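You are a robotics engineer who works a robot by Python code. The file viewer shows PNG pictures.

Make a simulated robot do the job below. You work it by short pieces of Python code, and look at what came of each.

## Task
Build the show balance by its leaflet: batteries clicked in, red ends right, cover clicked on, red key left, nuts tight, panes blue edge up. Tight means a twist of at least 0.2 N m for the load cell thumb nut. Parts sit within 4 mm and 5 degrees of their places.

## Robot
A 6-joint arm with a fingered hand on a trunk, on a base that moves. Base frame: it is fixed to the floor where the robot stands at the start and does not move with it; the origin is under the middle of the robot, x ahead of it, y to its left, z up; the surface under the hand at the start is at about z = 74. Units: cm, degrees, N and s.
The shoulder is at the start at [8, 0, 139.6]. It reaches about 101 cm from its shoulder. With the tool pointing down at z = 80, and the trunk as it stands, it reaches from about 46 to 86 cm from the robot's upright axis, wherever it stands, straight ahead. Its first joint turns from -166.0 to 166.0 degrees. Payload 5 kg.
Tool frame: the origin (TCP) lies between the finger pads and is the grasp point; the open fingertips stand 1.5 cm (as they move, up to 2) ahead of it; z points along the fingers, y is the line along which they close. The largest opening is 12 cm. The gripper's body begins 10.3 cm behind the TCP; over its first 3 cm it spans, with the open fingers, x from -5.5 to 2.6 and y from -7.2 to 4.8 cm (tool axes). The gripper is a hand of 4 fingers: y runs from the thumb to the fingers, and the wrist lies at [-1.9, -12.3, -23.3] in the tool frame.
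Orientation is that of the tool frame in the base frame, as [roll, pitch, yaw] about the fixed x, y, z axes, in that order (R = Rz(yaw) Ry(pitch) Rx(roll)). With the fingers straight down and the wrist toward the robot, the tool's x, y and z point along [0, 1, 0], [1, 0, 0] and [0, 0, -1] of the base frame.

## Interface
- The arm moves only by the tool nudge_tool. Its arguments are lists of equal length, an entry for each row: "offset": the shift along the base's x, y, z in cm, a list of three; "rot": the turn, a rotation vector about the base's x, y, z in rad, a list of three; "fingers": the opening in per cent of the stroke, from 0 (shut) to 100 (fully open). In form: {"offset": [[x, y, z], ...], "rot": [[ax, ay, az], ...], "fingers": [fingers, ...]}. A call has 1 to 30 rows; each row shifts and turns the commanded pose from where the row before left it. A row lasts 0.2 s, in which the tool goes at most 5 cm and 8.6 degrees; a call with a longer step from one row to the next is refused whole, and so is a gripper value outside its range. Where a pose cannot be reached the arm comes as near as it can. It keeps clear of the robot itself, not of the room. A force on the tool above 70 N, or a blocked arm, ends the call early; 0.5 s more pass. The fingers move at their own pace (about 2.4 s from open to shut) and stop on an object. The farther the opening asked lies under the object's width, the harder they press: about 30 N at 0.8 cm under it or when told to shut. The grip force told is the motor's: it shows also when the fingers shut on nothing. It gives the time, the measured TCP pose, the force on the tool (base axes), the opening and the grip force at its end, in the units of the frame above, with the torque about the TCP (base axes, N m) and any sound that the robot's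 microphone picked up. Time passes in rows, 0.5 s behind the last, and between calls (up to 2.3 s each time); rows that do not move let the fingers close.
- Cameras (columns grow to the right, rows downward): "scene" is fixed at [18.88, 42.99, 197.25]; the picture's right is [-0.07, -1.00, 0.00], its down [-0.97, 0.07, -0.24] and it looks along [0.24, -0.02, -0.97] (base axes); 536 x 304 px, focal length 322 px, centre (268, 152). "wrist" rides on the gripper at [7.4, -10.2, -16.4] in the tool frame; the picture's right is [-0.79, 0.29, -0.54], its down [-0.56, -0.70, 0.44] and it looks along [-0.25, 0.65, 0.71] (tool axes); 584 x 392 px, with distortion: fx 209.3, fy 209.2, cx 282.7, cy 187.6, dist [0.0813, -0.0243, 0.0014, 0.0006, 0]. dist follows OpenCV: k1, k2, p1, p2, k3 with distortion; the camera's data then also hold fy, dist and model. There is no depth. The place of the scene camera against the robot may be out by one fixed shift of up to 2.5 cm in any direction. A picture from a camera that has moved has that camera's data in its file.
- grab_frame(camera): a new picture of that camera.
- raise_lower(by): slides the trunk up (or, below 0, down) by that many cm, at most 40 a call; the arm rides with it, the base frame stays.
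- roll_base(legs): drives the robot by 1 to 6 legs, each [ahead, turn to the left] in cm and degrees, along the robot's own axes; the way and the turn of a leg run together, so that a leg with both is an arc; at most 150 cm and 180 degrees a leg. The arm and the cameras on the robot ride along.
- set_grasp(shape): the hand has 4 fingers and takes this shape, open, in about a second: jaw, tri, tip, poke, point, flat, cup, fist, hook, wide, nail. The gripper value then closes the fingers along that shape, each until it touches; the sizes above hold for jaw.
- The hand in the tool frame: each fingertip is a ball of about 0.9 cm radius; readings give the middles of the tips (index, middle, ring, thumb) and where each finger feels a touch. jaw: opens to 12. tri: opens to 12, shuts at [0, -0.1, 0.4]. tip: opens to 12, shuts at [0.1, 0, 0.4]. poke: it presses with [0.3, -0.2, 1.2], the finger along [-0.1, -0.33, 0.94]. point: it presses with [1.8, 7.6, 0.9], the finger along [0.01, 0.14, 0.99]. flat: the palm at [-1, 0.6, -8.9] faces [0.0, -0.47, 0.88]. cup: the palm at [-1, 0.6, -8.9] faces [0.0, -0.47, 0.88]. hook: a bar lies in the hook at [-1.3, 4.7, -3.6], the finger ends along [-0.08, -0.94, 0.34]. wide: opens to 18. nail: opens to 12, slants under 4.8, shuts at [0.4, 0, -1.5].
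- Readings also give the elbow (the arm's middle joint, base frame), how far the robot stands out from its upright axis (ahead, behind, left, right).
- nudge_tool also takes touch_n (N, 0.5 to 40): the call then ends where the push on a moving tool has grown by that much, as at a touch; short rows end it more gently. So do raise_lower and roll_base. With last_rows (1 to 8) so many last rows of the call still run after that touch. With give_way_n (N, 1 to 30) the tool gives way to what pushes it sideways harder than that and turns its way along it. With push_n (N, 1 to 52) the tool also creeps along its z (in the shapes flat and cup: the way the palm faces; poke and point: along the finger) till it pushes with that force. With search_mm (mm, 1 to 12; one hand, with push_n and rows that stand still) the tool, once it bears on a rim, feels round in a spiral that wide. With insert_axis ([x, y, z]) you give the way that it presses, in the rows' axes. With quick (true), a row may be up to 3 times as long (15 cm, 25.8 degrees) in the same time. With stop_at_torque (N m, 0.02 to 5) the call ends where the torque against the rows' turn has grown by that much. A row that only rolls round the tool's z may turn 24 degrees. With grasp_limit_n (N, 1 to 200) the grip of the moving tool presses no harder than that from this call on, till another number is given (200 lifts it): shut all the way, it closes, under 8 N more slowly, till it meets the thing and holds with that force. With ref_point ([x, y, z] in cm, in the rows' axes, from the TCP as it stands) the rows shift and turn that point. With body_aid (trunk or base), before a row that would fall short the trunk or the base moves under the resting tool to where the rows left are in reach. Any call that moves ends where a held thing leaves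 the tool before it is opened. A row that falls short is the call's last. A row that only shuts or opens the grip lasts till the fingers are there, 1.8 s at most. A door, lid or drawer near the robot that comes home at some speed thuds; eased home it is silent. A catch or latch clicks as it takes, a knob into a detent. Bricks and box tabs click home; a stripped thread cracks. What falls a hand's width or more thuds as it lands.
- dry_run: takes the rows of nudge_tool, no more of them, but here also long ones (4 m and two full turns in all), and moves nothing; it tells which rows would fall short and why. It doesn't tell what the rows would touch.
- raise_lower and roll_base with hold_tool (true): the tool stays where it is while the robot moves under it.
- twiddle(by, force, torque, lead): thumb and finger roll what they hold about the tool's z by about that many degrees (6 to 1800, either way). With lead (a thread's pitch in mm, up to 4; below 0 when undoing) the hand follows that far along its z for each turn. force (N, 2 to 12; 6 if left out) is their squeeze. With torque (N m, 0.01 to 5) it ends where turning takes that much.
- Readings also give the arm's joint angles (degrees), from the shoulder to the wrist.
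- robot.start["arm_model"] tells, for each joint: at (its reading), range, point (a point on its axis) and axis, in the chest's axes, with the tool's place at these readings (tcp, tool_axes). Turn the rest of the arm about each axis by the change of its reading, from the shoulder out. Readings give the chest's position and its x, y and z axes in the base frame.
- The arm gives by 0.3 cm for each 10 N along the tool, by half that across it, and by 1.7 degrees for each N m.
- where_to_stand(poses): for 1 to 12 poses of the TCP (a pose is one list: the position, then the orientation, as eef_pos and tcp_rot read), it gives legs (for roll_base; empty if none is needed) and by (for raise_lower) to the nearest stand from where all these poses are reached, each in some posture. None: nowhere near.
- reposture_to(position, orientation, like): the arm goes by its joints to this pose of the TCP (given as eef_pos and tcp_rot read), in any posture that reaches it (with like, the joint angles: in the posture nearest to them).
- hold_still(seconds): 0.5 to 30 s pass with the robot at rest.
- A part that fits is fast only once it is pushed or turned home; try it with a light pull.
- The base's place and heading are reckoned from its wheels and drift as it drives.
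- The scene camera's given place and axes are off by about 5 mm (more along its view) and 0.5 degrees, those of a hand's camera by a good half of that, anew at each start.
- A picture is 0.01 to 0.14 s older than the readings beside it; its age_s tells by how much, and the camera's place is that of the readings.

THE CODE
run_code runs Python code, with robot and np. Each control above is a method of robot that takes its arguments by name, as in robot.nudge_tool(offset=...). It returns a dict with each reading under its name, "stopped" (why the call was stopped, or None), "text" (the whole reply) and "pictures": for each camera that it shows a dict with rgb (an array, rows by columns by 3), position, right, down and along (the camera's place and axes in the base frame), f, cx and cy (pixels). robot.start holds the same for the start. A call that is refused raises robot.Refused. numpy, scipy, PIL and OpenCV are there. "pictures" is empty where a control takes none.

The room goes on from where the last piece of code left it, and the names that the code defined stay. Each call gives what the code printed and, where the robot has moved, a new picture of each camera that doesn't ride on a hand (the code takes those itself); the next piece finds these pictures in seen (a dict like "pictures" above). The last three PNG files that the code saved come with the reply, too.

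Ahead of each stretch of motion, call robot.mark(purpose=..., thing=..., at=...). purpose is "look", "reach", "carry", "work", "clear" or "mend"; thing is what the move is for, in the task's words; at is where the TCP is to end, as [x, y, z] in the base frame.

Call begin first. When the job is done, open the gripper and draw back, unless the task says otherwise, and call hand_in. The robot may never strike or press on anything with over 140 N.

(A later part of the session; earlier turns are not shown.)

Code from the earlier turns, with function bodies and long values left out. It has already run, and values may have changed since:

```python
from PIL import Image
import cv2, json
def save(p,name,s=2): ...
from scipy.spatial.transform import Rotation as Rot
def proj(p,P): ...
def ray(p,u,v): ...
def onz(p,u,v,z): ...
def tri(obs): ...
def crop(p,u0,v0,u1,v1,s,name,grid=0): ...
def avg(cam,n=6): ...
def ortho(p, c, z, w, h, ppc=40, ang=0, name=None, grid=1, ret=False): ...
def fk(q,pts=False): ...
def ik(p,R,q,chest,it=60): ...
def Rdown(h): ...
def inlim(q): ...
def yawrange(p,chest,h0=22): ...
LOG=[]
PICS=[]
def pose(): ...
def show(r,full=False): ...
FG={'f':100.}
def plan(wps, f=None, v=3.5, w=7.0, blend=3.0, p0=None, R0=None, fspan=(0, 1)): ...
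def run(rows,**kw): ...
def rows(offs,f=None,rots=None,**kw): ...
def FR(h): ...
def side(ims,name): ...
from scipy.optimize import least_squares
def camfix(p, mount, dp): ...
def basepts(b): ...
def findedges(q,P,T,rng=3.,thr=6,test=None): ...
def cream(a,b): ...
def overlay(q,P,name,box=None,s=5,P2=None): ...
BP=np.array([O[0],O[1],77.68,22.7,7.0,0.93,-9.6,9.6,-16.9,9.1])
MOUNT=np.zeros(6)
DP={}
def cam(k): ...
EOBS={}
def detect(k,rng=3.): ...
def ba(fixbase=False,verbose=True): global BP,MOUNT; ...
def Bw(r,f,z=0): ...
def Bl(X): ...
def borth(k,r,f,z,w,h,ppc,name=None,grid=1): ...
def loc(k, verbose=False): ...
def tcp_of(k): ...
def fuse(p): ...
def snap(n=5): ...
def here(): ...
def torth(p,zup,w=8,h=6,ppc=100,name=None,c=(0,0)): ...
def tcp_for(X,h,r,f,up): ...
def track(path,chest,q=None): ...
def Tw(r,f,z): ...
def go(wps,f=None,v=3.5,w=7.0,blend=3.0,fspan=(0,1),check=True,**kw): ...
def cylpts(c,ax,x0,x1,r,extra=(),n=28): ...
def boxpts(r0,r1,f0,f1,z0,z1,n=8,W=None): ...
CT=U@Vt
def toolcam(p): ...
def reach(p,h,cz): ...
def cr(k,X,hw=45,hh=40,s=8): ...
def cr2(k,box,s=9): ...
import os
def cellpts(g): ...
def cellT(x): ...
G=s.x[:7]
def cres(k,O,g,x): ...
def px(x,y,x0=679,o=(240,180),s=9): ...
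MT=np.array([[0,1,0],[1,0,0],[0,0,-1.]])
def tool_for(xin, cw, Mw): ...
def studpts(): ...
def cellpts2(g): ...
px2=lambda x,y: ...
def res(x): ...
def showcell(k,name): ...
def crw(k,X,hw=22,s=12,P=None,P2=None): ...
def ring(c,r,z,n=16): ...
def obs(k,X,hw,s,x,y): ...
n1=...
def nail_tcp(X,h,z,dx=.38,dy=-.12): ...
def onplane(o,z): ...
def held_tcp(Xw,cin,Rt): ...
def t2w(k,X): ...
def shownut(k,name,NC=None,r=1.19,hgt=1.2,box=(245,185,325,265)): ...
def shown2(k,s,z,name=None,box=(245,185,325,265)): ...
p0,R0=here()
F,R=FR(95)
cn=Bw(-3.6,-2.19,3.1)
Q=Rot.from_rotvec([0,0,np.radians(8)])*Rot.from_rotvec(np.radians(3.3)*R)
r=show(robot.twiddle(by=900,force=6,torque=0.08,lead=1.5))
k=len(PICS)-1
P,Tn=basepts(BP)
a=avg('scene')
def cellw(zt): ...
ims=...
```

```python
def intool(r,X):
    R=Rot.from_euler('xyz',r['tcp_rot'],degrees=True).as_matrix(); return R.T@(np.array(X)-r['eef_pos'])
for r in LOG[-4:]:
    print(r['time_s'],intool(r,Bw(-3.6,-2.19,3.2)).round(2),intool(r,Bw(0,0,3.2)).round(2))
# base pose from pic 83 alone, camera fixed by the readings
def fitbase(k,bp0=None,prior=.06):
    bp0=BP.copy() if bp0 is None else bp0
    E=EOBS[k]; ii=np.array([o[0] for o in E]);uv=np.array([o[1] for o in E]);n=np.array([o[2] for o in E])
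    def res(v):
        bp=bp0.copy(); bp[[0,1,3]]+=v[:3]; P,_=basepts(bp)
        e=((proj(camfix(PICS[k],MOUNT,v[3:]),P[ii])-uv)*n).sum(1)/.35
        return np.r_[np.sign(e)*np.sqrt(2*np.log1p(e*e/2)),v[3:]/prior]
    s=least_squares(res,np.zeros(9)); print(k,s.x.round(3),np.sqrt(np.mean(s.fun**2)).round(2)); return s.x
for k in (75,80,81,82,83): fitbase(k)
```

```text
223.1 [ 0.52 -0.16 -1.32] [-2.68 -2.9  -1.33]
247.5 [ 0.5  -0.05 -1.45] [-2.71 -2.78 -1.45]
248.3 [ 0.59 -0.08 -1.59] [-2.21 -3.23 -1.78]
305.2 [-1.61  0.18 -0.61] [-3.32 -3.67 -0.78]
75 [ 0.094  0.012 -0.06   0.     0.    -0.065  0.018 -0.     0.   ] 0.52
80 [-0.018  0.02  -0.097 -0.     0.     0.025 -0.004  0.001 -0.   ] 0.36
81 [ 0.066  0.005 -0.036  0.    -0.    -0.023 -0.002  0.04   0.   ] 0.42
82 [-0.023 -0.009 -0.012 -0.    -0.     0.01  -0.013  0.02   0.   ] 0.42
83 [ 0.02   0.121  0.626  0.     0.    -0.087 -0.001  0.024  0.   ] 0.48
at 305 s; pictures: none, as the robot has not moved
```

```python
BP[0]+=.02;BP[1]+=.12;BP[3]+=.65; FB,RB=FR(BP[3]); loc(83)
H=BP[3]+72; F,R=FR(H)
Rt=Rot.from_rotvec(np.radians(2.5)*R).as_matrix()@Rdown(H)
T=Bw(-3.6,-2.19,3.5-.38)-Rt@np.array([.33,-.1,-1.56]); print(T)
robot.mark(purpose='mend',thing='thumb nut',at=T.tolist())
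FG['f']=34.
r=go([(T+[0,0,.25],Rt),(T,Rt)],f=27,v=1,w=6,blend=.3)
p=snap(); k=len(PICS)-1; q=loc(k)
def intoolk(k,X):
    p=PICS[k]; d=DP.get(k,np.zeros(6)); R=Rot.from_rotvec(np.radians(d[3:])).as_matrix()@p['tR']; return R.T@(np.array(X)-p['tp']-d[:3])
print(intoolk(k,Bw(-3.6,-2.19,3.12)))
side([shown2(k,-1,2.3)],'a.png')
```

```text
loc 83 [ 0.004 -0.002 -0.085  0.004  0.049  0.004] 33 rms 0.41
[47.648 33.541 79.529]
t307.1 pos [47.6, 33.56, 79.54] h 95.8 z [-0.004, 0.043, -0.999] F [0.4, 0.5, 1.1] M [0.02, -0.03, -0.02] w 3.3 gf 0.1 stop: None
    fingertips: [[0.31, 2.57, -1.44], [-1.16, -0.36, -5.54], [-3.27, -0.76, -6.41], [0.36, -2.58, -1.59]]
    joints allow a turn about the tool's z of: [140.0, -40.0]
pic 84
loc 84 [-0.026 -0.039  0.036 -0.028 -0.1    0.197] 36 rms 0.95
[ 0.227 -0.083 -1.528]
at 307 s; pictures: scene, a.png
```

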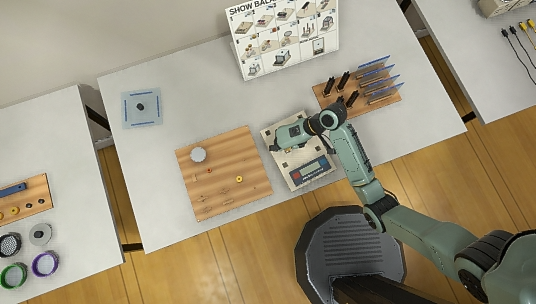

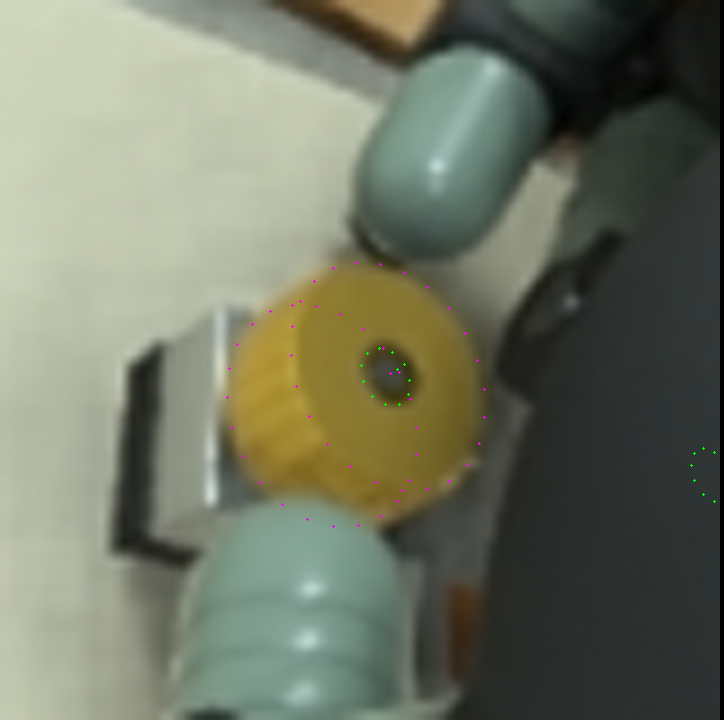

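```python
fitbase(84); fitbase(83); 
for k in (82,83,84): print(k,Rot.from_matrix(PICS[k]['tR']).as_euler('xyz',degrees=True).round(2), np.degrees(Rot.from_matrix(PICS[k]['tR'].T@np.c_[PICS[k]['right'],PICS[k]['down'],PICS[k]['along']]@CT.T).as_rotvec()).round(2))
side([crw(83,n1,10,16,ring(n1,1.19,n1[2],24)),crw(84,n1,10,16,ring(n1,1.19,n1[2],24))],'c.png')
```

```text
84 [ 0.009 -0.044 -0.736  0.    -0.     0.018 -0.015  0.014 -0.   ] 0.45
83 [-0.002  0.003 -0.004 -0.     0.    -0.082  0.001  0.033  0.   ] 0.45
82 [-179.6   -0.3 -175.1] [-0.02 -0.   -0.04]
83 [ 176.3    2.7 -149.5] [ 0.01 -0.13 -0.17]
84 [ 177.5    0.  -174.2] [-0.11 -0.07  0.18]
at 307 s; pictures: c.png
```

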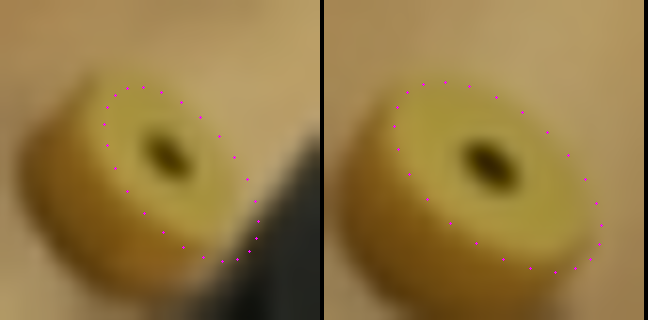

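```python
BP[0]-=.02;BP[1]-=.12;BP[3]-=.65; FB,RB=FR(BP[3]); loc(84); fitbase(84); print(intoolk(84,Bw(-3.6,-2.19,3.12)))
robot.mark(purpose='work',thing='thumb nut',at=(here()[0]-[0,0,.2]).tolist())
r=show(robot.twiddle(by=720,force=8,lead=0.8))
p=snap(); k=len(PICS)-1; q=loc(k)
side([shown2(84,-1,2.3),shown2(k,-1,2.0)],'a.png')
```

```text
loc 84 [-0.035 -0.07   0.012 -0.049  0.051  0.108] 40 rms 0.56
84 [ 0.033  0.061 -0.167  0.     0.     0.011 -0.022  0.039  0.   ] 0.49
[ 0.22  -0.133 -1.553]
t341.8 pos [47.51, 33.59, 79.34] h 95.8 z [-0.004, 0.043, -0.999] F [0.3, 0.0, -0.4] M [0.0, 0.01, 0.01] w 2.79 gf 0.0 stop: it turns too hard, or the strokes slip, at about 0.20 N m
    mean force: [-0.32, 0.43, 0.05]
    fingertips: [[0.35, 2.28, -1.43], [-1.17, -0.45, -5.84], [-3.22, -0.69, -6.75], [0.45, -2.47, -1.76]]
    fingers rolled: 584.0
    strokes: 16
    stopped: it turns too hard, or the strokes slip, at about 0.20 N m
pic 85
loc 85 [-0.055 -0.106  0.053 -0.032  0.011  0.093] 40 rms 0.59
at 342 s; pictures: scene, a.png
```

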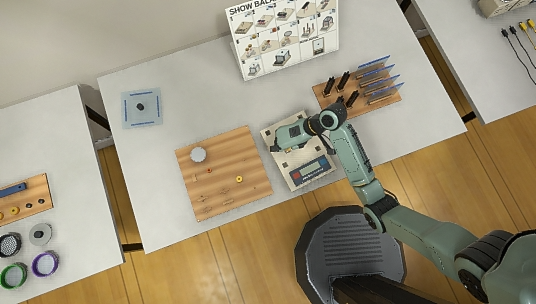

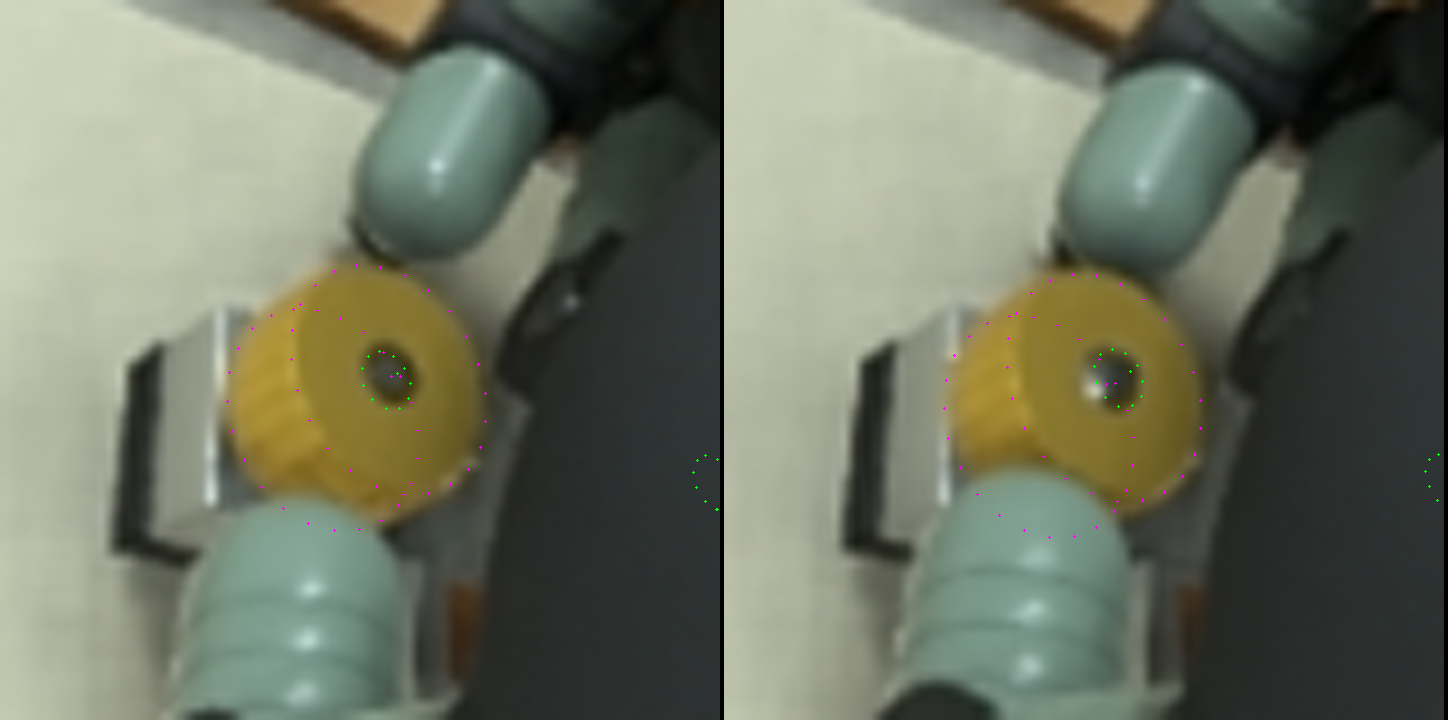

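```python
p0,R0=here(); cn=Bw(-3.6,-2.19,3.0); print(intoolk(85,cn))
F,R=FR(96)
H=108.; Rt=Rot.from_rotvec(np.radians(3.6)*FR(H)[1]).as_matrix()@Rdown(H)
T=cn-Rt@np.array([.36,-.12,-1.56]); print(T,p0)
robot.mark(purpose='work',thing='thumb nut',at=T.tolist())
FG['f']=24.
r=go([(T,Rt)],f=24,v=1,w=6)
r=rows([[0,0,0]]*3,f=0,grasp_limit_n=22)
p=snap(); k=len(PICS)-1; q=loc(k); print(intoolk(k,cn))
side([shown2(k,-1,2.05)],'a.png')
```

```text
[ 0.204 -0.135 -1.517]
[47.619 33.578 79.414] [47.525 33.48  79.454]
t343.2 pos [47.64, 33.45, 79.42] h 107.8 z [-0.016, 0.055, -0.998] F [-0.3, 0.6, -0.9] M [-0.03, 0.02, 0.05] w 2.74 gf 0.0 stop: None
    fingertips: [[0.44, 2.34, -1.38], [-1.02, -0.42, -5.57], [-3.24, -0.87, -6.49], [0.3, -2.53, -1.54]]
    joints allow a turn about the tool's z of: [160.0, -30.0]
t344.9 pos [47.63, 33.49, 79.41] h 107.9 z [-0.018, 0.055, -0.998] F [0.5, 0.7, 0.8] M [-0.03, 0.02, 0.0] w 1.75 gf 22.8 stop: None
    mean force: [0.59, 0.69, 0.04]
    fingertips: [[0.33, 1.71, -1.37], [-1.07, -0.37, -6.78], [-3.28, -0.69, -7.61], [0.32, -2.0, -1.69]]
    touch: [[0.27, 1.1, -1.13], -, -, [0.28, -1.3, -1.33]]
    joints allow a turn about the tool's z of: [160.0, -30.0]
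pic 86
loc 86 [-0.049 -0.007  0.035 -0.001 -0.009 -0.006] 25 rms 0.41
[ 0.402 -0.068 -1.478]
at 345 s; pictures: scene, a.png
```

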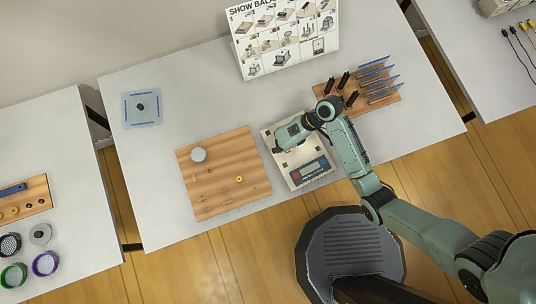

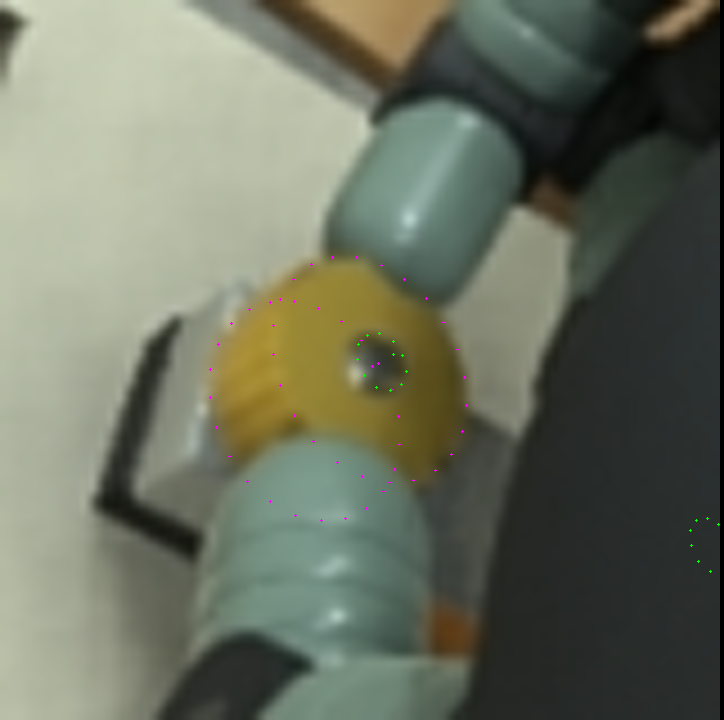

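```python
p0,R0=here()
r=rows([[0,0,0]]*14,rots=[[0,0,-np.radians(1.8)]]*14,ref_point=(cn-p0).tolist(),stop_at_torque=0.3)
p=snap(); k=len(PICS)-1; q=loc(k); fitbase(k); print(intoolk(k,cn))
side([shown2(86,-1,2.05),shown2(k,-1,2.05)],'a.png')
```

```text
t348.7 pos [47.86, 33.42, 79.39] h 83.2 z [0.007, 0.055, -0.998] F [5.3, -1.1, -0.1] M [-0.13, 0.03, 0.23] w 1.74 gf 21.7 stop: None
    fingertips: [[0.48, 1.63, -1.45], [-1.07, -0.31, -7.04], [-3.33, -0.48, -7.83], [0.04, -1.96, -1.67]]
    touch: [[0.48, 1.06, -1.5], -, -, [0.42, -1.29, -1.27]]
    joints allow a turn about the tool's z of: [130.0, -60.0]
pic 87
loc 87 [ 0.025 -0.09   0.054 -0.016  0.001  0.304] 44 rms 0.83
87 [-0.049  0.075 -0.434 -0.     0.     0.063  0.008  0.049 -0.   ] 0.49
[ 0.632 -0.077 -1.544]
at 349 s; pictures: scene, a.png
```

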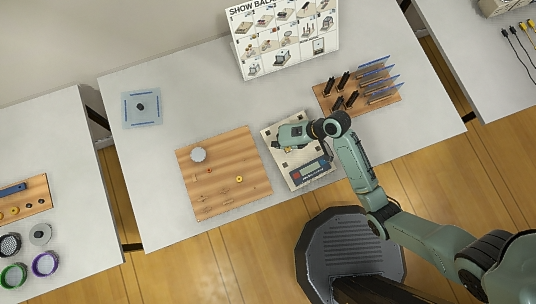

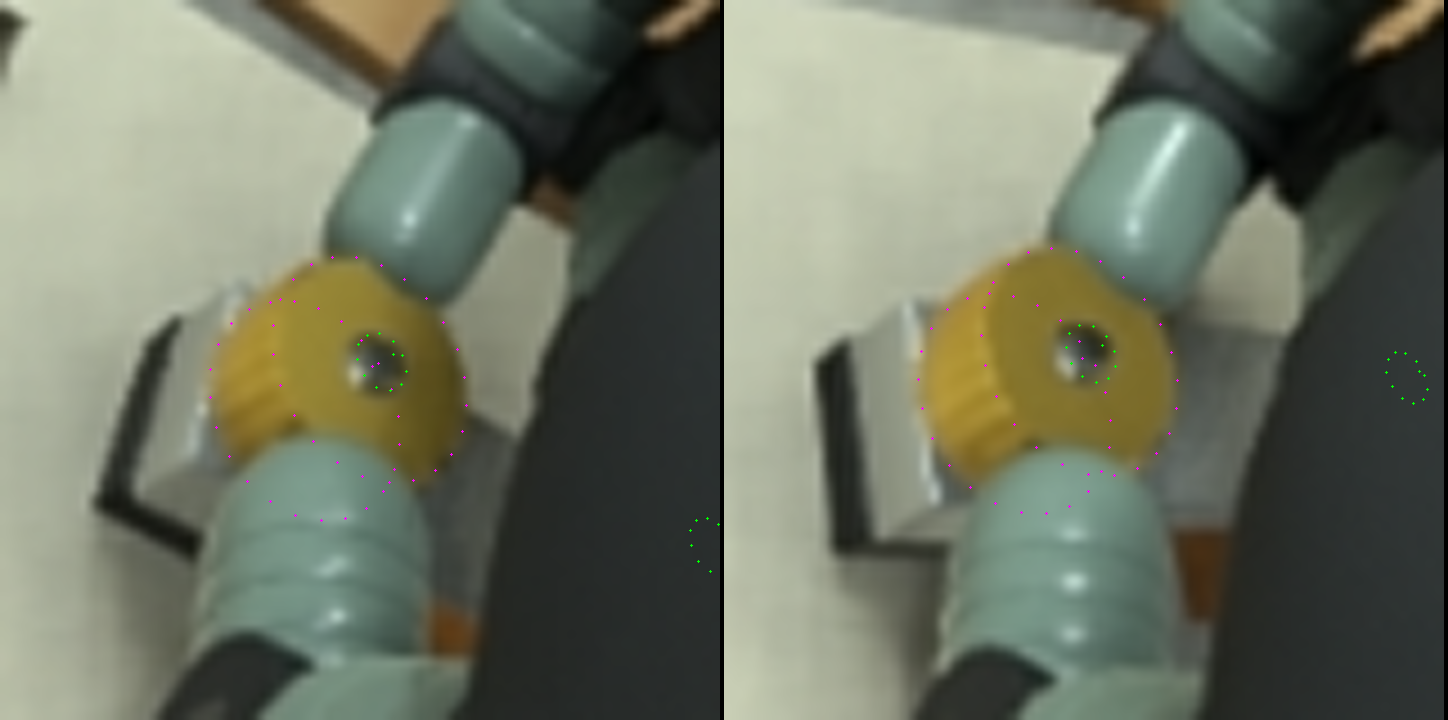

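```python
p0,R0=here(); cn=t2w(87,MT@np.array([.62,-.08,-1.54])); sh=R0[:,0]*.24
n=8
offs=[sh/3]*3+[[0,0,0]]*(n-3)+[[0,0,0]]*3
r=rows(offs,rots=[[0,0,-np.radians(1.8)]]*n+[[0,0,0]]*3,ref_point=(cn-sh-p0).tolist(),stop_at_torque=0.14)
p=snap(); k=len(PICS)-1; q=loc(k); fitbase(k); print(intoolk(k,Bw(-3.6,-2.19,3.0)))
def unwrap(k,c,r,z0,z1,a0=0,a1=360,ppd=4,nz=40):
    a=np.radians(np.arange(a0,a1,1/ppd)); z=np.linspace(z1,z0,nz)
    P=np.stack([c[0]+r*np.cos(a)[None]+0*z[:,None],c[1]+r*np.sin(a)[None]+0*z[:,None],z[:,None]+0*a[None]],-1)
    u=proj(cam(k),P).astype(np.float32); return cv2.remap(PICS[k]['rgb'],u[...,0],u[...,1],cv2.INTER_CUBIC)
c=Bw(-3.6,-2.19,0)
Image.fromarray(np.vstack([unwrap(j,c,1.19,c[2]+2.05,c[2]+3.25,150,310,7,110) for j in (85,86,87,k)])).save('b.png')
side([shown2(87,-1,2.05),shown2(k,-1,2.05)],'a.png')
```

```text
t351.1 pos [47.93, 33.29, 79.51] h 68.5 z [0.023, 0.058, -0.998] F [7.1, -0.9, -0.5] M [0.01, 0.08, 0.2] w 1.72 gf 22.2 stop: None
    mean force: [6.19, -0.68, 0.03]
    fingertips: [[0.59, 1.7, -1.37], [-1.07, -0.31, -7.04], [-3.33, -0.48, -7.83], [0.3, -2.0, -1.66]]
    touch: [[0.43, 1.1, -1.23], -, -, [0.44, -1.37, -1.27]]
    joints allow a turn about the tool's z of: [120.0, -70.0]
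pic 88
loc 88 [-0.173  0.052 -0.046 -0.002  0.027  0.153] 50 rms 0.61
88 [ 0.164 -0.064 -0.204  0.    -0.    -0.042  0.001  0.032 -0.   ] 0.44
[ 0.395 -0.093 -1.472]
at 351 s; pictures: scene, b.png, a.png
```

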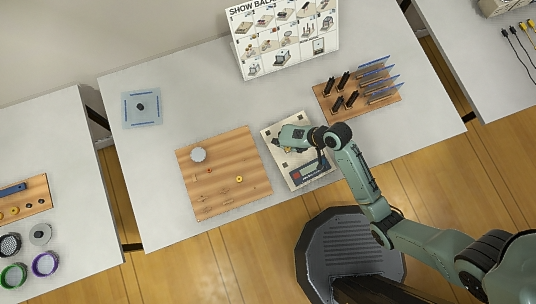

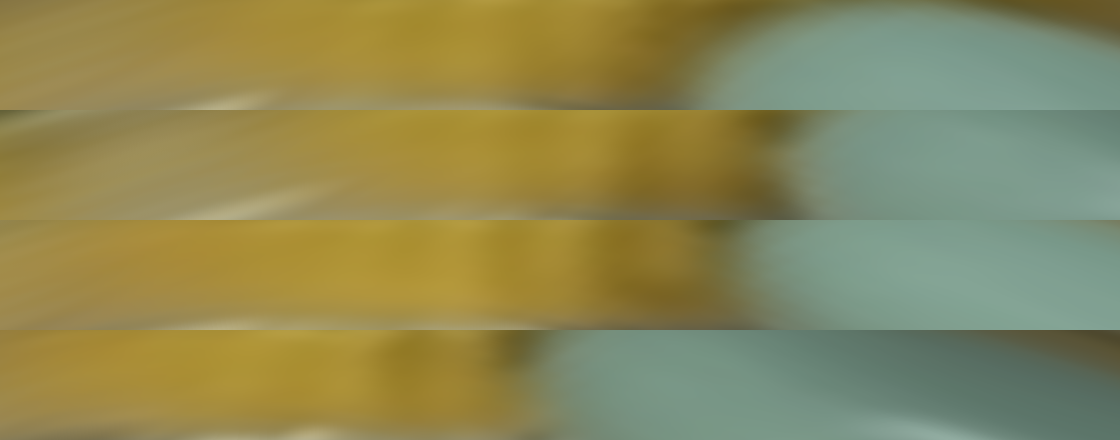

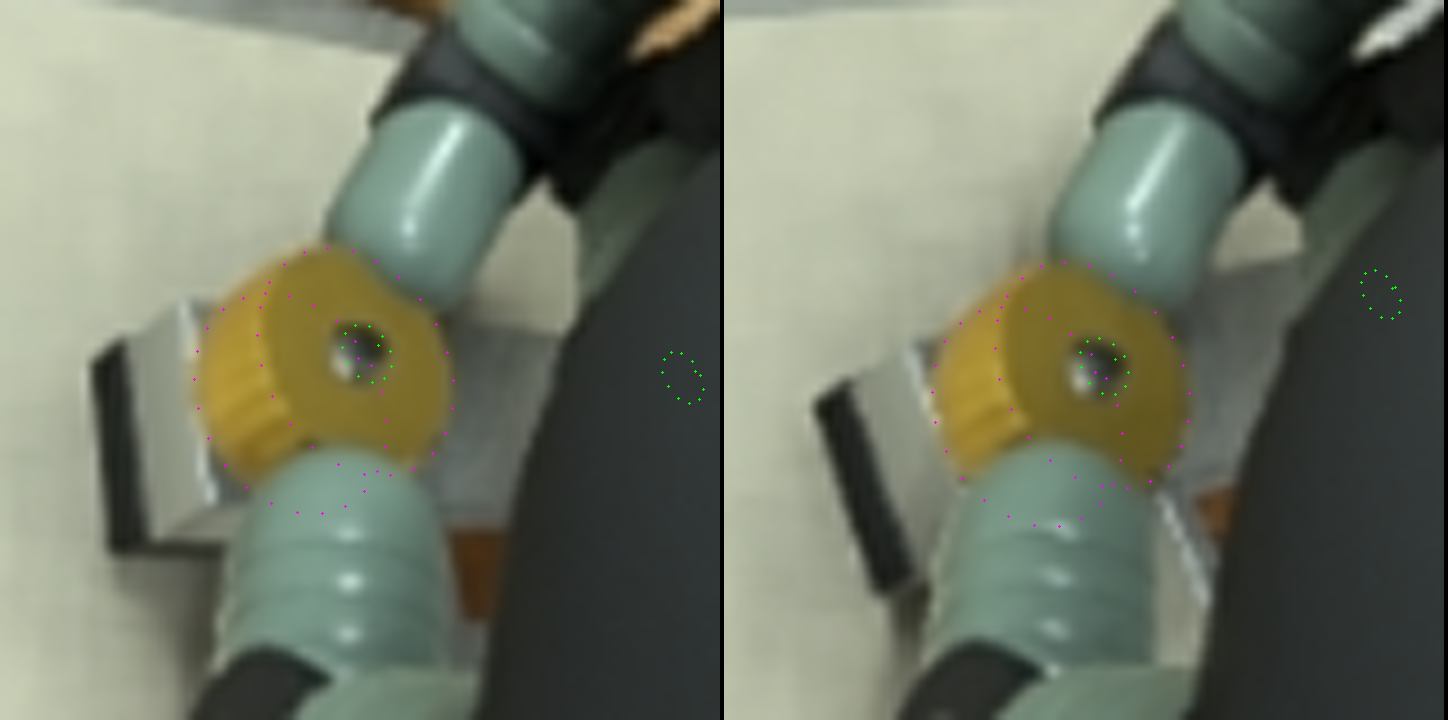

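```python
p0,R0=here(); cn=Bw(-3.6,-2.19,3.0)
r=rows([[0,0,0]]*7,rots=[[0,0,-np.radians(1.5)]]*4+[[0,0,0]]*3,ref_point=(cn-p0).tolist(),stop_at_torque=0.14)
p=snap(9); k=len(PICS)-1; q=loc(k); fitbase(k); print(intoolk(k,cn))
import matplotlib; matplotlib.use('Agg'); import matplotlib.pyplot as plt
from scipy.ndimage import gaussian_filter1d as gf1
def nutc(k,c0,zt):
    # centre from the stud's place as located
    return c0
plt.figure(figsize=(12,7))
for i,j in enumerate((85,86,87,88,k)):
    u=unwrap(j,c,1.19,c[2]+2.35,c[2]+3.0,170,270,4,20).astype(float)[...,0].mean(0)
    plt.plot(np.arange(170,270,.25),np.clip(u-gf1(u,24),-5,5)+i*8,label=str(j))
plt.legend(); plt.grid(); plt.savefig('a.png')
side([cr2(88,(262,205,302,245),16),cr2(k,(262,205,302,245),16)],'b.png'); os.remove('t.png')
```

```text
t352.5 pos [47.9, 33.24, 79.51] h 62.5 z [0.028, 0.054, -0.998] F [7.2, -0.9, 0.8] M [0.02, 0.04, 0.26] w 1.73 gf 22.2 stop: None
    mean force: [7.28, -0.87, 1.6]
    fingertips: [[0.59, 1.7, -1.37], [-1.07, -0.31, -7.04], [-3.33, -0.48, -7.83], [0.3, -2.0, -1.66]]
    touch: [[0.26, 1.02, -1.08], -, -, [0.57, -1.24, -1.33]]
    joints allow a turn about the tool's z of: [110.0, -80.0]
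pic 89
loc 89 [-0.092 -0.079  0.012 -0.012 -0.004  0.17 ] 53 rms 0.47
89 [ 0.082  0.068 -0.217  0.     0.     0.015 -0.002  0.005 -0.   ] 0.3
[ 0.47  -0.073 -1.442]
Traceback (most recent call last):
  File "code119", line 4, in <module>
    import matplotlib; matplotlib.use('Agg'); import matplotlib.pyplot as plt
    ^^^^^^^^^^^^^^^^^
ModuleNotFoundError: No module named 'matplotlib'
at 353 s; pictures: scene
```

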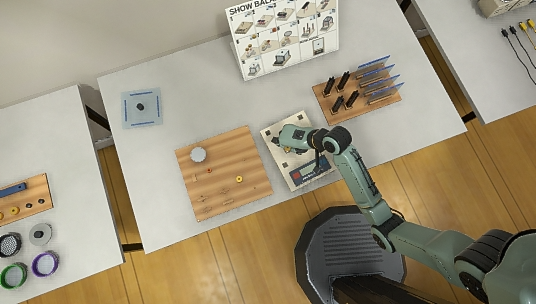

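```python
from scipy.ndimage import gaussian_filter1d as gf1
def plot(curves,name,x0,x1,y0,y1,W=1200,Hh=700):
    im=np.full((Hh,W,3),255,np.uint8)
    for x in np.arange(np.ceil(x0/10)*10,x1,10): X=int((x-x0)/(x1-x0)*W); cv2.line(im,(X,0),(X,Hh),(210,210,210),1); cv2.putText(im,'%g'%x,(X,12),0,.45,(0,0,0),1)
    for i,(x,y) in enumerate(curves):
        pts=np.c_[(x-x0)/(x1-x0)*W,Hh-(y-y0)/(y1-y0)*Hh].astype(np.int32); cv2.polylines(im,[pts],False,[(200,0,0),(0,130,0),(0,0,200)][i%3],2)
    Image.fromarray(im).save(name)
cs=[]
for i,j in enumerate((85,86,87,88,89)):
    u=unwrap(j,c,1.19,c[2]+2.35,c[2]+3.0,170,270,4,20).astype(float)[...,0].mean(0)
    cs.append((np.arange(170,270,.25),np.clip(u-gf1(u,24),-7,7)+i*14))
plot(cs,'a.png',170,270,-8,64)
side([cr2(88,(262,205,302,245),16),cr2(89,(262,205,302,245),16)],'b.png'); os.remove('t.png')
```

```text
at 353 s; pictures: a.png, b.png
```

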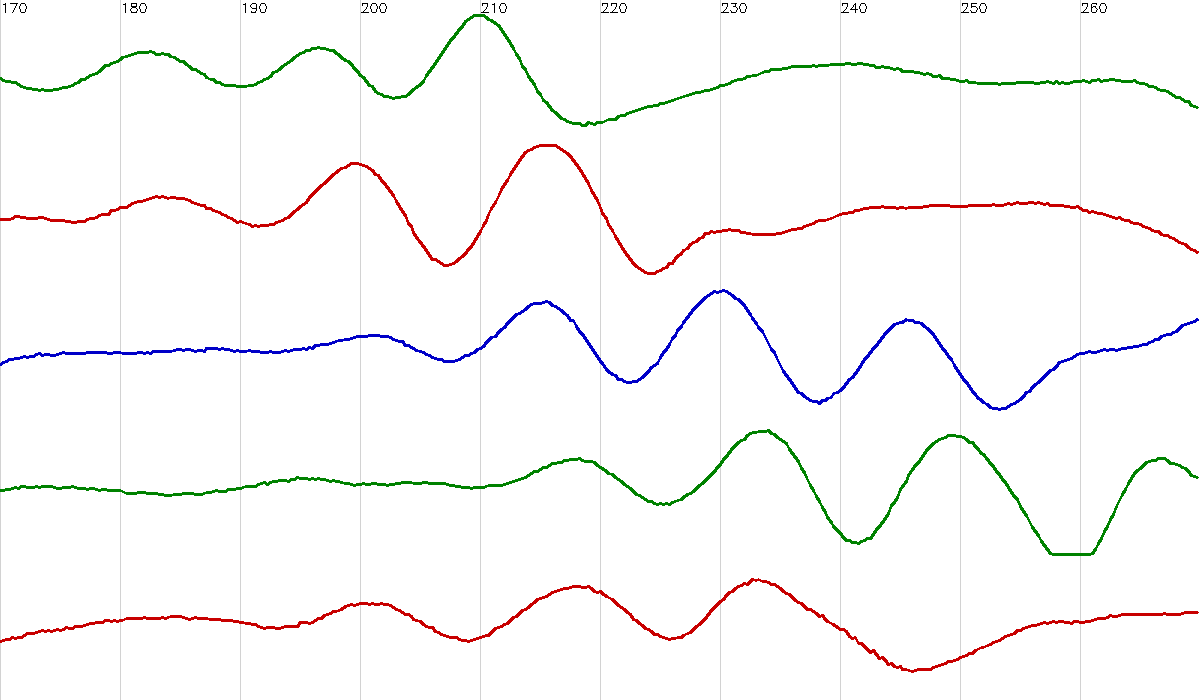

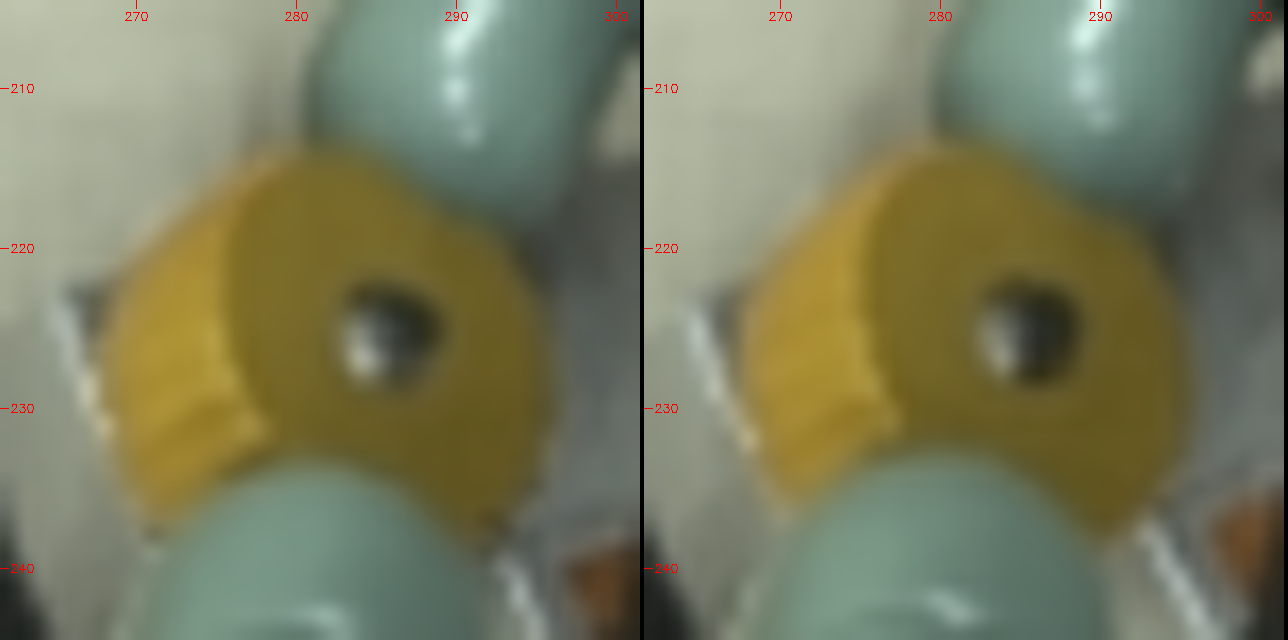

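```python
def nutpose(cn,H,tilt=3.6,t=(.36,-.12,-1.56)):
    Rt=Rot.from_rotvec(np.radians(tilt)*FR(H)[1]).as_matrix()@Rdown(H); return cn-Rt@np.array(t),Rt
r=rows([[0,0,0]],f=25)
p=snap(3); k=len(PICS)-1; loc(k); fitbase(k)
cn=Bw(-3.6,-2.19,3.0)
T,Rt=nutpose(cn,108); Tm,Rm=nutpose(cn,85)
r=go([(Tm+[0,0,.05],Rm),(T,Rt)],v=1,w=8.4,blend=.01)
r=rows([[0,0,0]]*2,f=0,grasp_limit_n=26)
p=snap(3); k=len(PICS)-1; loc(k); print(intoolk(k,cn)); p0,R0=here()
r=rows([[0,0,0]]*22,rots=[[0,0,-np.radians(2.2)]]*19+[[0,0,0]]*3,ref_point=(cn-p0).tolist(),stop_at_torque=0.33)
p=snap(5); k2=len(PICS)-1; loc(k2); fitbase(k2); print(intoolk(k2,cn))
side([shown2(k,-1,2.05),shown2(k2,-1,2.05)],'a.png')
```

```text
t354.9 pos [47.91, 33.28, 79.54] h 62.9 z [0.027, 0.057, -0.998] F [-0.8, 0.4, 0.1] M [-0.03, 0.0, 0.0] w 3.16 gf 0.1 stop: None
    mean force: [0.27, -0.11, 0.31]
    fingertips: [[0.31, 2.51, -1.58], [-1.12, -0.42, -5.74], [-3.3, -0.82, -6.68], [0.3, -2.57, -1.6]]
    joints allow a turn about the tool's z of: [110.0, -80.0]
pic 90
loc 90 [-0.082  0.028  0.011  0.006  0.03   0.14 ] 53 rms 0.48
90 [ 0.074 -0.039 -0.184  0.    -0.     0.013  0.004  0.03   0.   ] 0.38
t356.9 pos [47.28, 33.52, 79.22] h 107.6 z [-0.019, 0.054, -0.998] F [-0.7, -0.3, 1.0] M [0.0, 0.0, 0.01] w 3.07 gf 0.1 stop: None
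    fingertips: [[0.31, 2.51, -1.58], [-1.02, -0.41, -5.55], [-3.31, -0.77, -6.52], [0.27, -2.52, -1.59]]
    joints allow a turn about the tool's z of: [160.0, -30.0]
t358.6 pos [47.39, 33.53, 79.38] h 107.5 z [-0.018, 0.057, -0.998] F [2.8, -0.5, 0.9] M [0.09, 0.06, -0.14] w 1.6 gf 26.6 stop: None
    mean force: [0.4, 0.05, 0.3]
    fingertips: [[1.04, 1.49, -1.32], [-1.11, -0.33, -6.6], [-3.27, -0.73, -7.38], [0.47, -2.05, -1.74]]
    touch: [[0.59, 0.94, -0.78], -, -, [0.44, -1.39, -1.34]]
    joints allow a turn about the tool's z of: [160.0, -30.0]
pic 91
loc 91 [ 0.039 -0.021  0.008 -0.01  -0.029  0.029] 21 rms 0.43
[ 0.149 -0.098 -1.627]
t360.3 pos [47.17, 33.12, 79.28] h 99.3 z [-0.017, 0.059, -0.998] F [-5.4, -5.9, 1.8] M [0.05, 0.0, 0.36] w 1.3 gf 26.3 stop: stopped in row 5: the torque grew by the amount asked; the commanded pose is now the measured one
    fingertips: [[1.08, 1.38, -1.44], [-1.09, -0.26, -7.04], [-3.33, -0.47, -7.84], [0.02, -1.9, -1.71]]
    touch: [[0.45, 0.86, -0.74], -, -, [0.57, -1.29, -1.07]]
    joints allow a turn about the tool's z of: [150.0, -40.0]
    stopped in row 5: the torque grew by the amount asked; the commanded pose is now the measured one
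pic 92
loc 92 [ 0.003  0.073  0.047 -0.024 -0.009  0.082] 36 rms 0.52
92 [-0.006 -0.081 -0.124 -0.     0.     0.046 -0.016 -0.002 -0.   ] 0.47
[-0.104  0.076 -1.59 ]
at 360 s; pictures: scene, a.png
```

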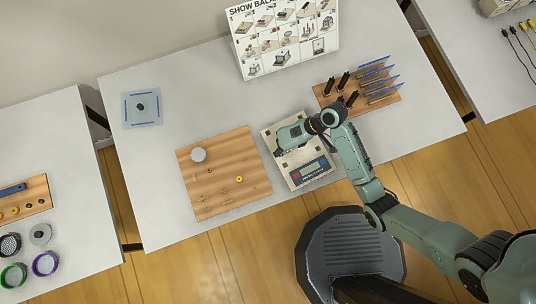

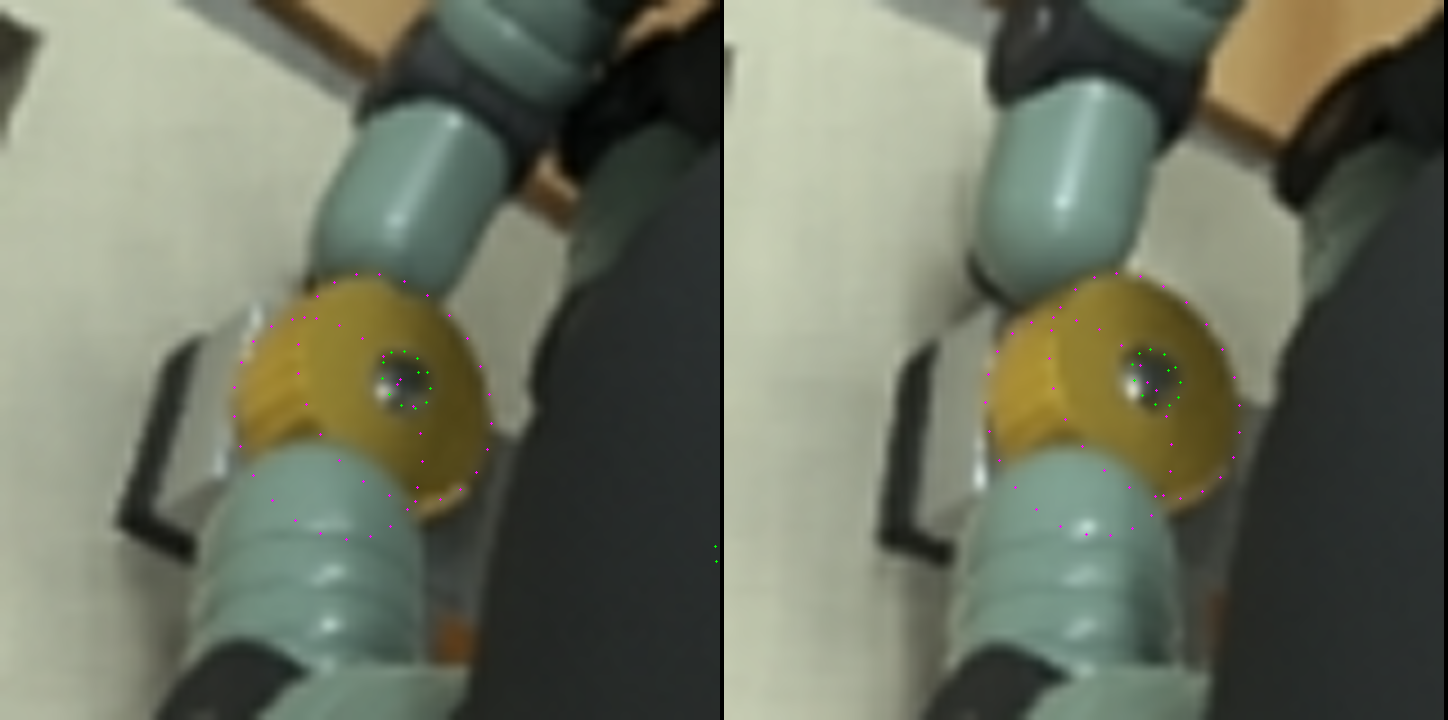

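```python
robot.mark(purpose='work',thing='thumb nut',at=(cn+[0,0,-1.5]).tolist())
r=rows([[0,0,0]],f=25)
p=snap(3); k=len(PICS)-1; loc(k); print(intoolk(k,cn))
T,Rt=nutpose(cn,105,t=(.38,-.12,-1.46))
r=go([(T,Rt)],v=.3,w=3,blend=.01)
p=snap(5); k=len(PICS)-1; loc(k); print(intoolk(k,cn))
side([shown2(k,-1,2.05)],'a.png')
```

```text
t362.2 pos [47.2, 33.13, 79.25] h 99.2 z [-0.017, 0.059, -0.998] F [-0.1, 0.0, -0.2] M [0.01, -0.03, -0.02] w 3.17 gf 0.1 stop: None
    mean force: [-2.88, -0.34, 0.09]
    fingertips: [[0.39, 2.51, -1.48], [-1.06, -0.43, -5.63], [-3.3, -0.77, -6.71], [0.34, -2.54, -1.57]]
    joints allow a turn about the tool's z of: [150.0, -40.0]
pic 93
loc 93 [-0.063  0.049  0.055 -0.048  0.029  0.106] 37 rms 0.62
[-0.13   0.092 -1.611]
t363.3 pos [47.69, 33.65, 79.56] h 104.2 z [-0.015, 0.059, -0.998] F [0.0, -0.8, -0.1] M [-0.01, 0.0, 0.03] w 3.13 gf 0.0 stop: None
    fingertips: [[0.39, 2.51, -1.48], [-1.06, -0.43, -5.63], [-3.28, -0.8, -6.51], [0.34, -2.54, -1.57]]
    joints allow a turn about the tool's z of: [150.0, -30.0]
pic 94
loc 94 [-0.067 -0.039 -0.011  0.001  0.022 -0.053] 24 rms 0.39
[ 0.408 -0.173 -1.461]
at 363 s; pictures: scene, a.png
```

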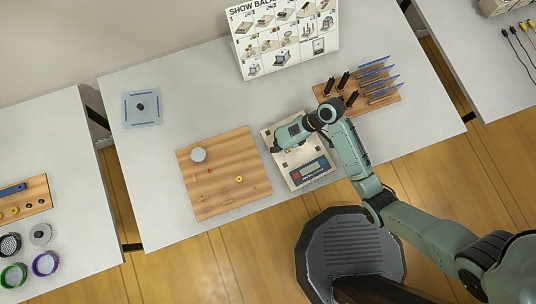

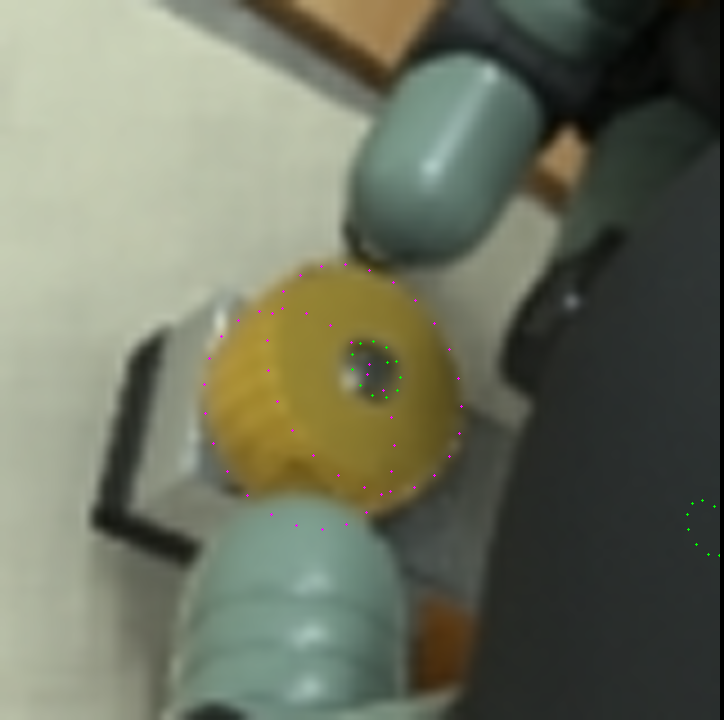

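```python
r=rows([[0,0,0]]*2,f=0,grasp_limit_n=24)
p=snap(3); k=len(PICS)-1; loc(k); print(intoolk(k,cn)); p0,R0=here()
m0=r['moment'][2]
if abs(r['fingertips'][0][0]-.4)<.35:
    r=rows([[0,0,0]]*22,rots=[[0,0,-np.radians(2.1)]]*19+[[0,0,0]]*3,ref_point=(cn-p0).tolist(),stop_at_torque=0.32-m0)
    p=snap(5); k2=len(PICS)-1; loc(k2); fitbase(k2); print(intoolk(k2,cn))
    side([shown2(k,-1,2.05),shown2(k2,-1,2.05)],'a.png')
```

```text
t365.0 pos [47.72, 33.64, 79.6] h 104.1 z [-0.015, 0.059, -0.998] F [1.1, -0.5, 0.5] M [0.02, 0.01, -0.01] w 1.68 gf 23.9 stop: None
    mean force: [0.38, 0.37, 0.18]
    fingertips: [[0.52, 1.6, -1.51], [-1.17, -0.46, -6.59], [-3.29, -0.65, -7.41], [0.3, -2.14, -1.75]]
    touch: [[0.3, 1.01, -1.25], -, -, [0.23, -1.43, -1.25]]
    joints allow a turn about the tool's z of: [150.0, -30.0]
pic 95
loc 95 [-0.019 -0.001 -0.039 -0.026 -0.004  0.045] 22 rms 0.39
[ 0.491 -0.184 -1.445]
t373.5 pos [48.21, 33.26, 79.44] h 64.8 z [0.027, 0.058, -0.998] F [8.8, -2.9, 1.2] M [-0.08, 0.12, 0.32] w 1.54 gf 24.1 stop: None
    mean force: [8.71, -3.62, 1.12]
    fingertips: [[0.59, 1.64, -1.55], [-1.06, -0.34, -6.9], [-3.29, -0.45, -7.71], [0.13, -1.92, -1.66]]
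    touch: [[0.44, 1.01, -1.43], -, -, [0.38, -1.34, -1.09]]
    joints allow a turn about the tool's z of: [120.0, -70.0]
pic 96
loc 96 [-0.041 -0.068  0.011 -0.003  0.043  0.127] 50 rms 0.49
96 [ 0.034  0.06  -0.164  0.     0.     0.013  0.002  0.041 -0.   ] 0.41
[ 0.858 -0.153 -1.439]
at 374 s; pictures: scene, a.png
```

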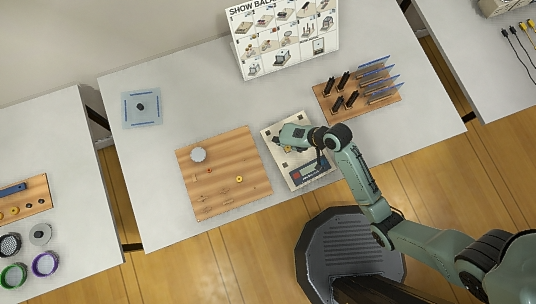

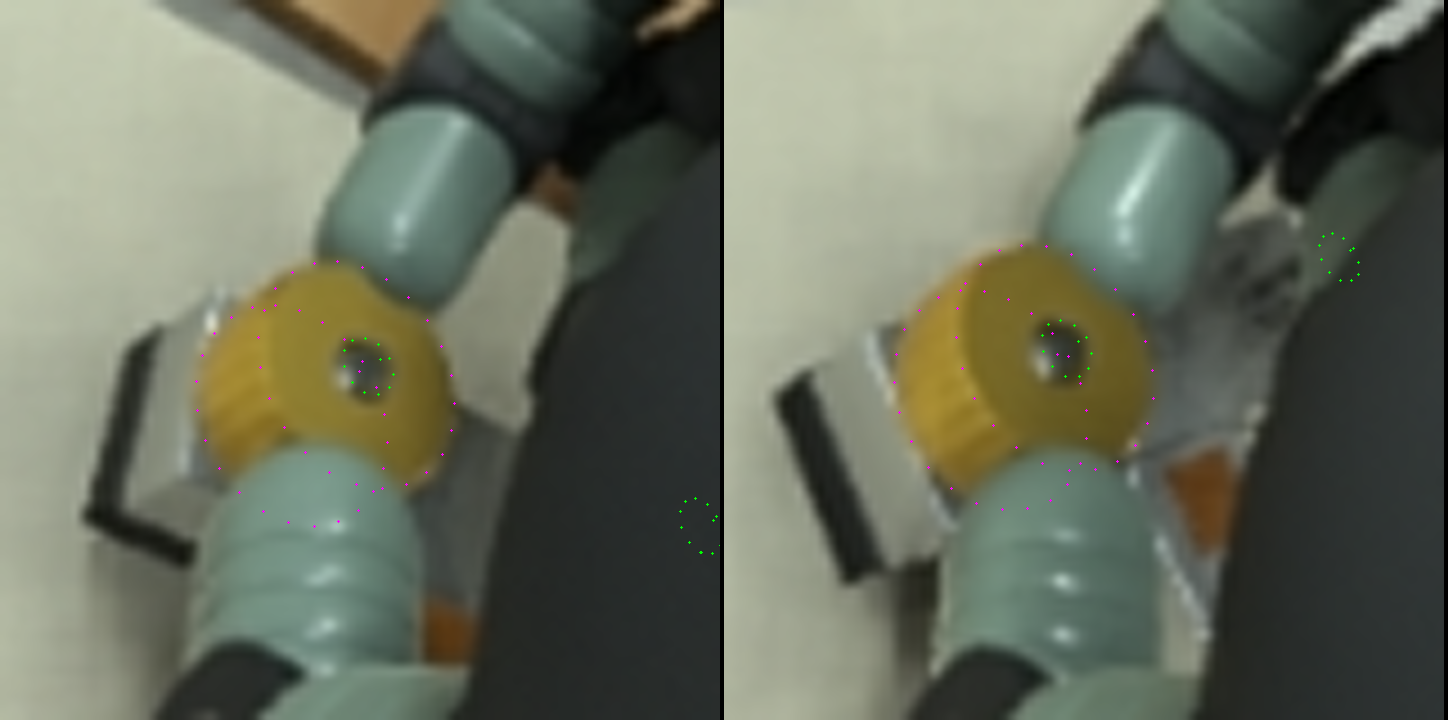

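```python
for h in (125,135,145): print(h,reach(Bw(-3.6,2.2,1.5),h,131.2),reach(Bw(-3.6,2.2,5),h,131.2))
robot.mark(purpose='clear',thing='thumb nut',at=(here()[0]+[0,0,3.5]).tolist())
r=rows([[0,0,0]],f=29)
p0,R0=pose()
H=80.
T=nail_tcp(n1,H,77.6,.33,-.15)
robot.mark(purpose='reach',thing='second thumb nut',at=[float(T[0]),float(T[1]),74.25])
r=go([(p0+[0,0,3.8],None),(np.r_[p0[:2]*.45+T[:2]*.55,82.5],Rdown(H)),(T+[0,0,1.5],Rdown(H)),(T,Rdown(H))],f=29,v=3.5,w=7,blend=2.)
p=snap(); k2=len(PICS)-1
Image.fromarray(crw(k2,n1-[0,0,.6],45,9,ring(n1,1.19,n1[2],24),ring(n1,1.19,n1[2]-1.2,24))).save('b.png')
a=avg('scene'); crop(a,230,80,380,210,6,'c.png')
```

```text
125 (73, -106, 0.0, True) (77, -110, 0.0, True)
135 (67, -110, 0.0, True) (72, -114, 0.0, True)
145 (61, -113, 0.0, True) (66, -117, 0.0, False)
t375.9 pos [48.19, 33.11, 79.53] h 65.3 z [0.027, 0.055, -0.998] F [-0.4, 0.3, -0.8] M [0.01, 0.01, -0.02] w 3.66 gf 0.1 stop: None
    mean force: [2.46, -0.99, -0.2]
    fingertips: [[0.33, 2.69, -1.47], [-1.13, -0.38, -5.61], [-3.26, -0.73, -6.64], [0.26, -2.79, -1.62]]
    joints allow a turn about the tool's z of: [120.0, -70.0]
t378.3 pos [37.95, 52.28, 77.6] h 79.0 z [0.001, 0.003, -1.0] F [0.0, 0.0, -0.6] M [-0.02, -0.01, 0.04] w 3.57 gf 0.1 stop: None
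    fingertips: [[0.33, 2.69, -1.47], [-1.13, -0.38, -5.61], [-3.36, -0.77, -6.48], [0.26, -2.79, -1.62]]
    joints allow a turn about the tool's z of: [150.0, -100.0]
pic 97
at 378 s; pictures: scene, b.png, c.png
```

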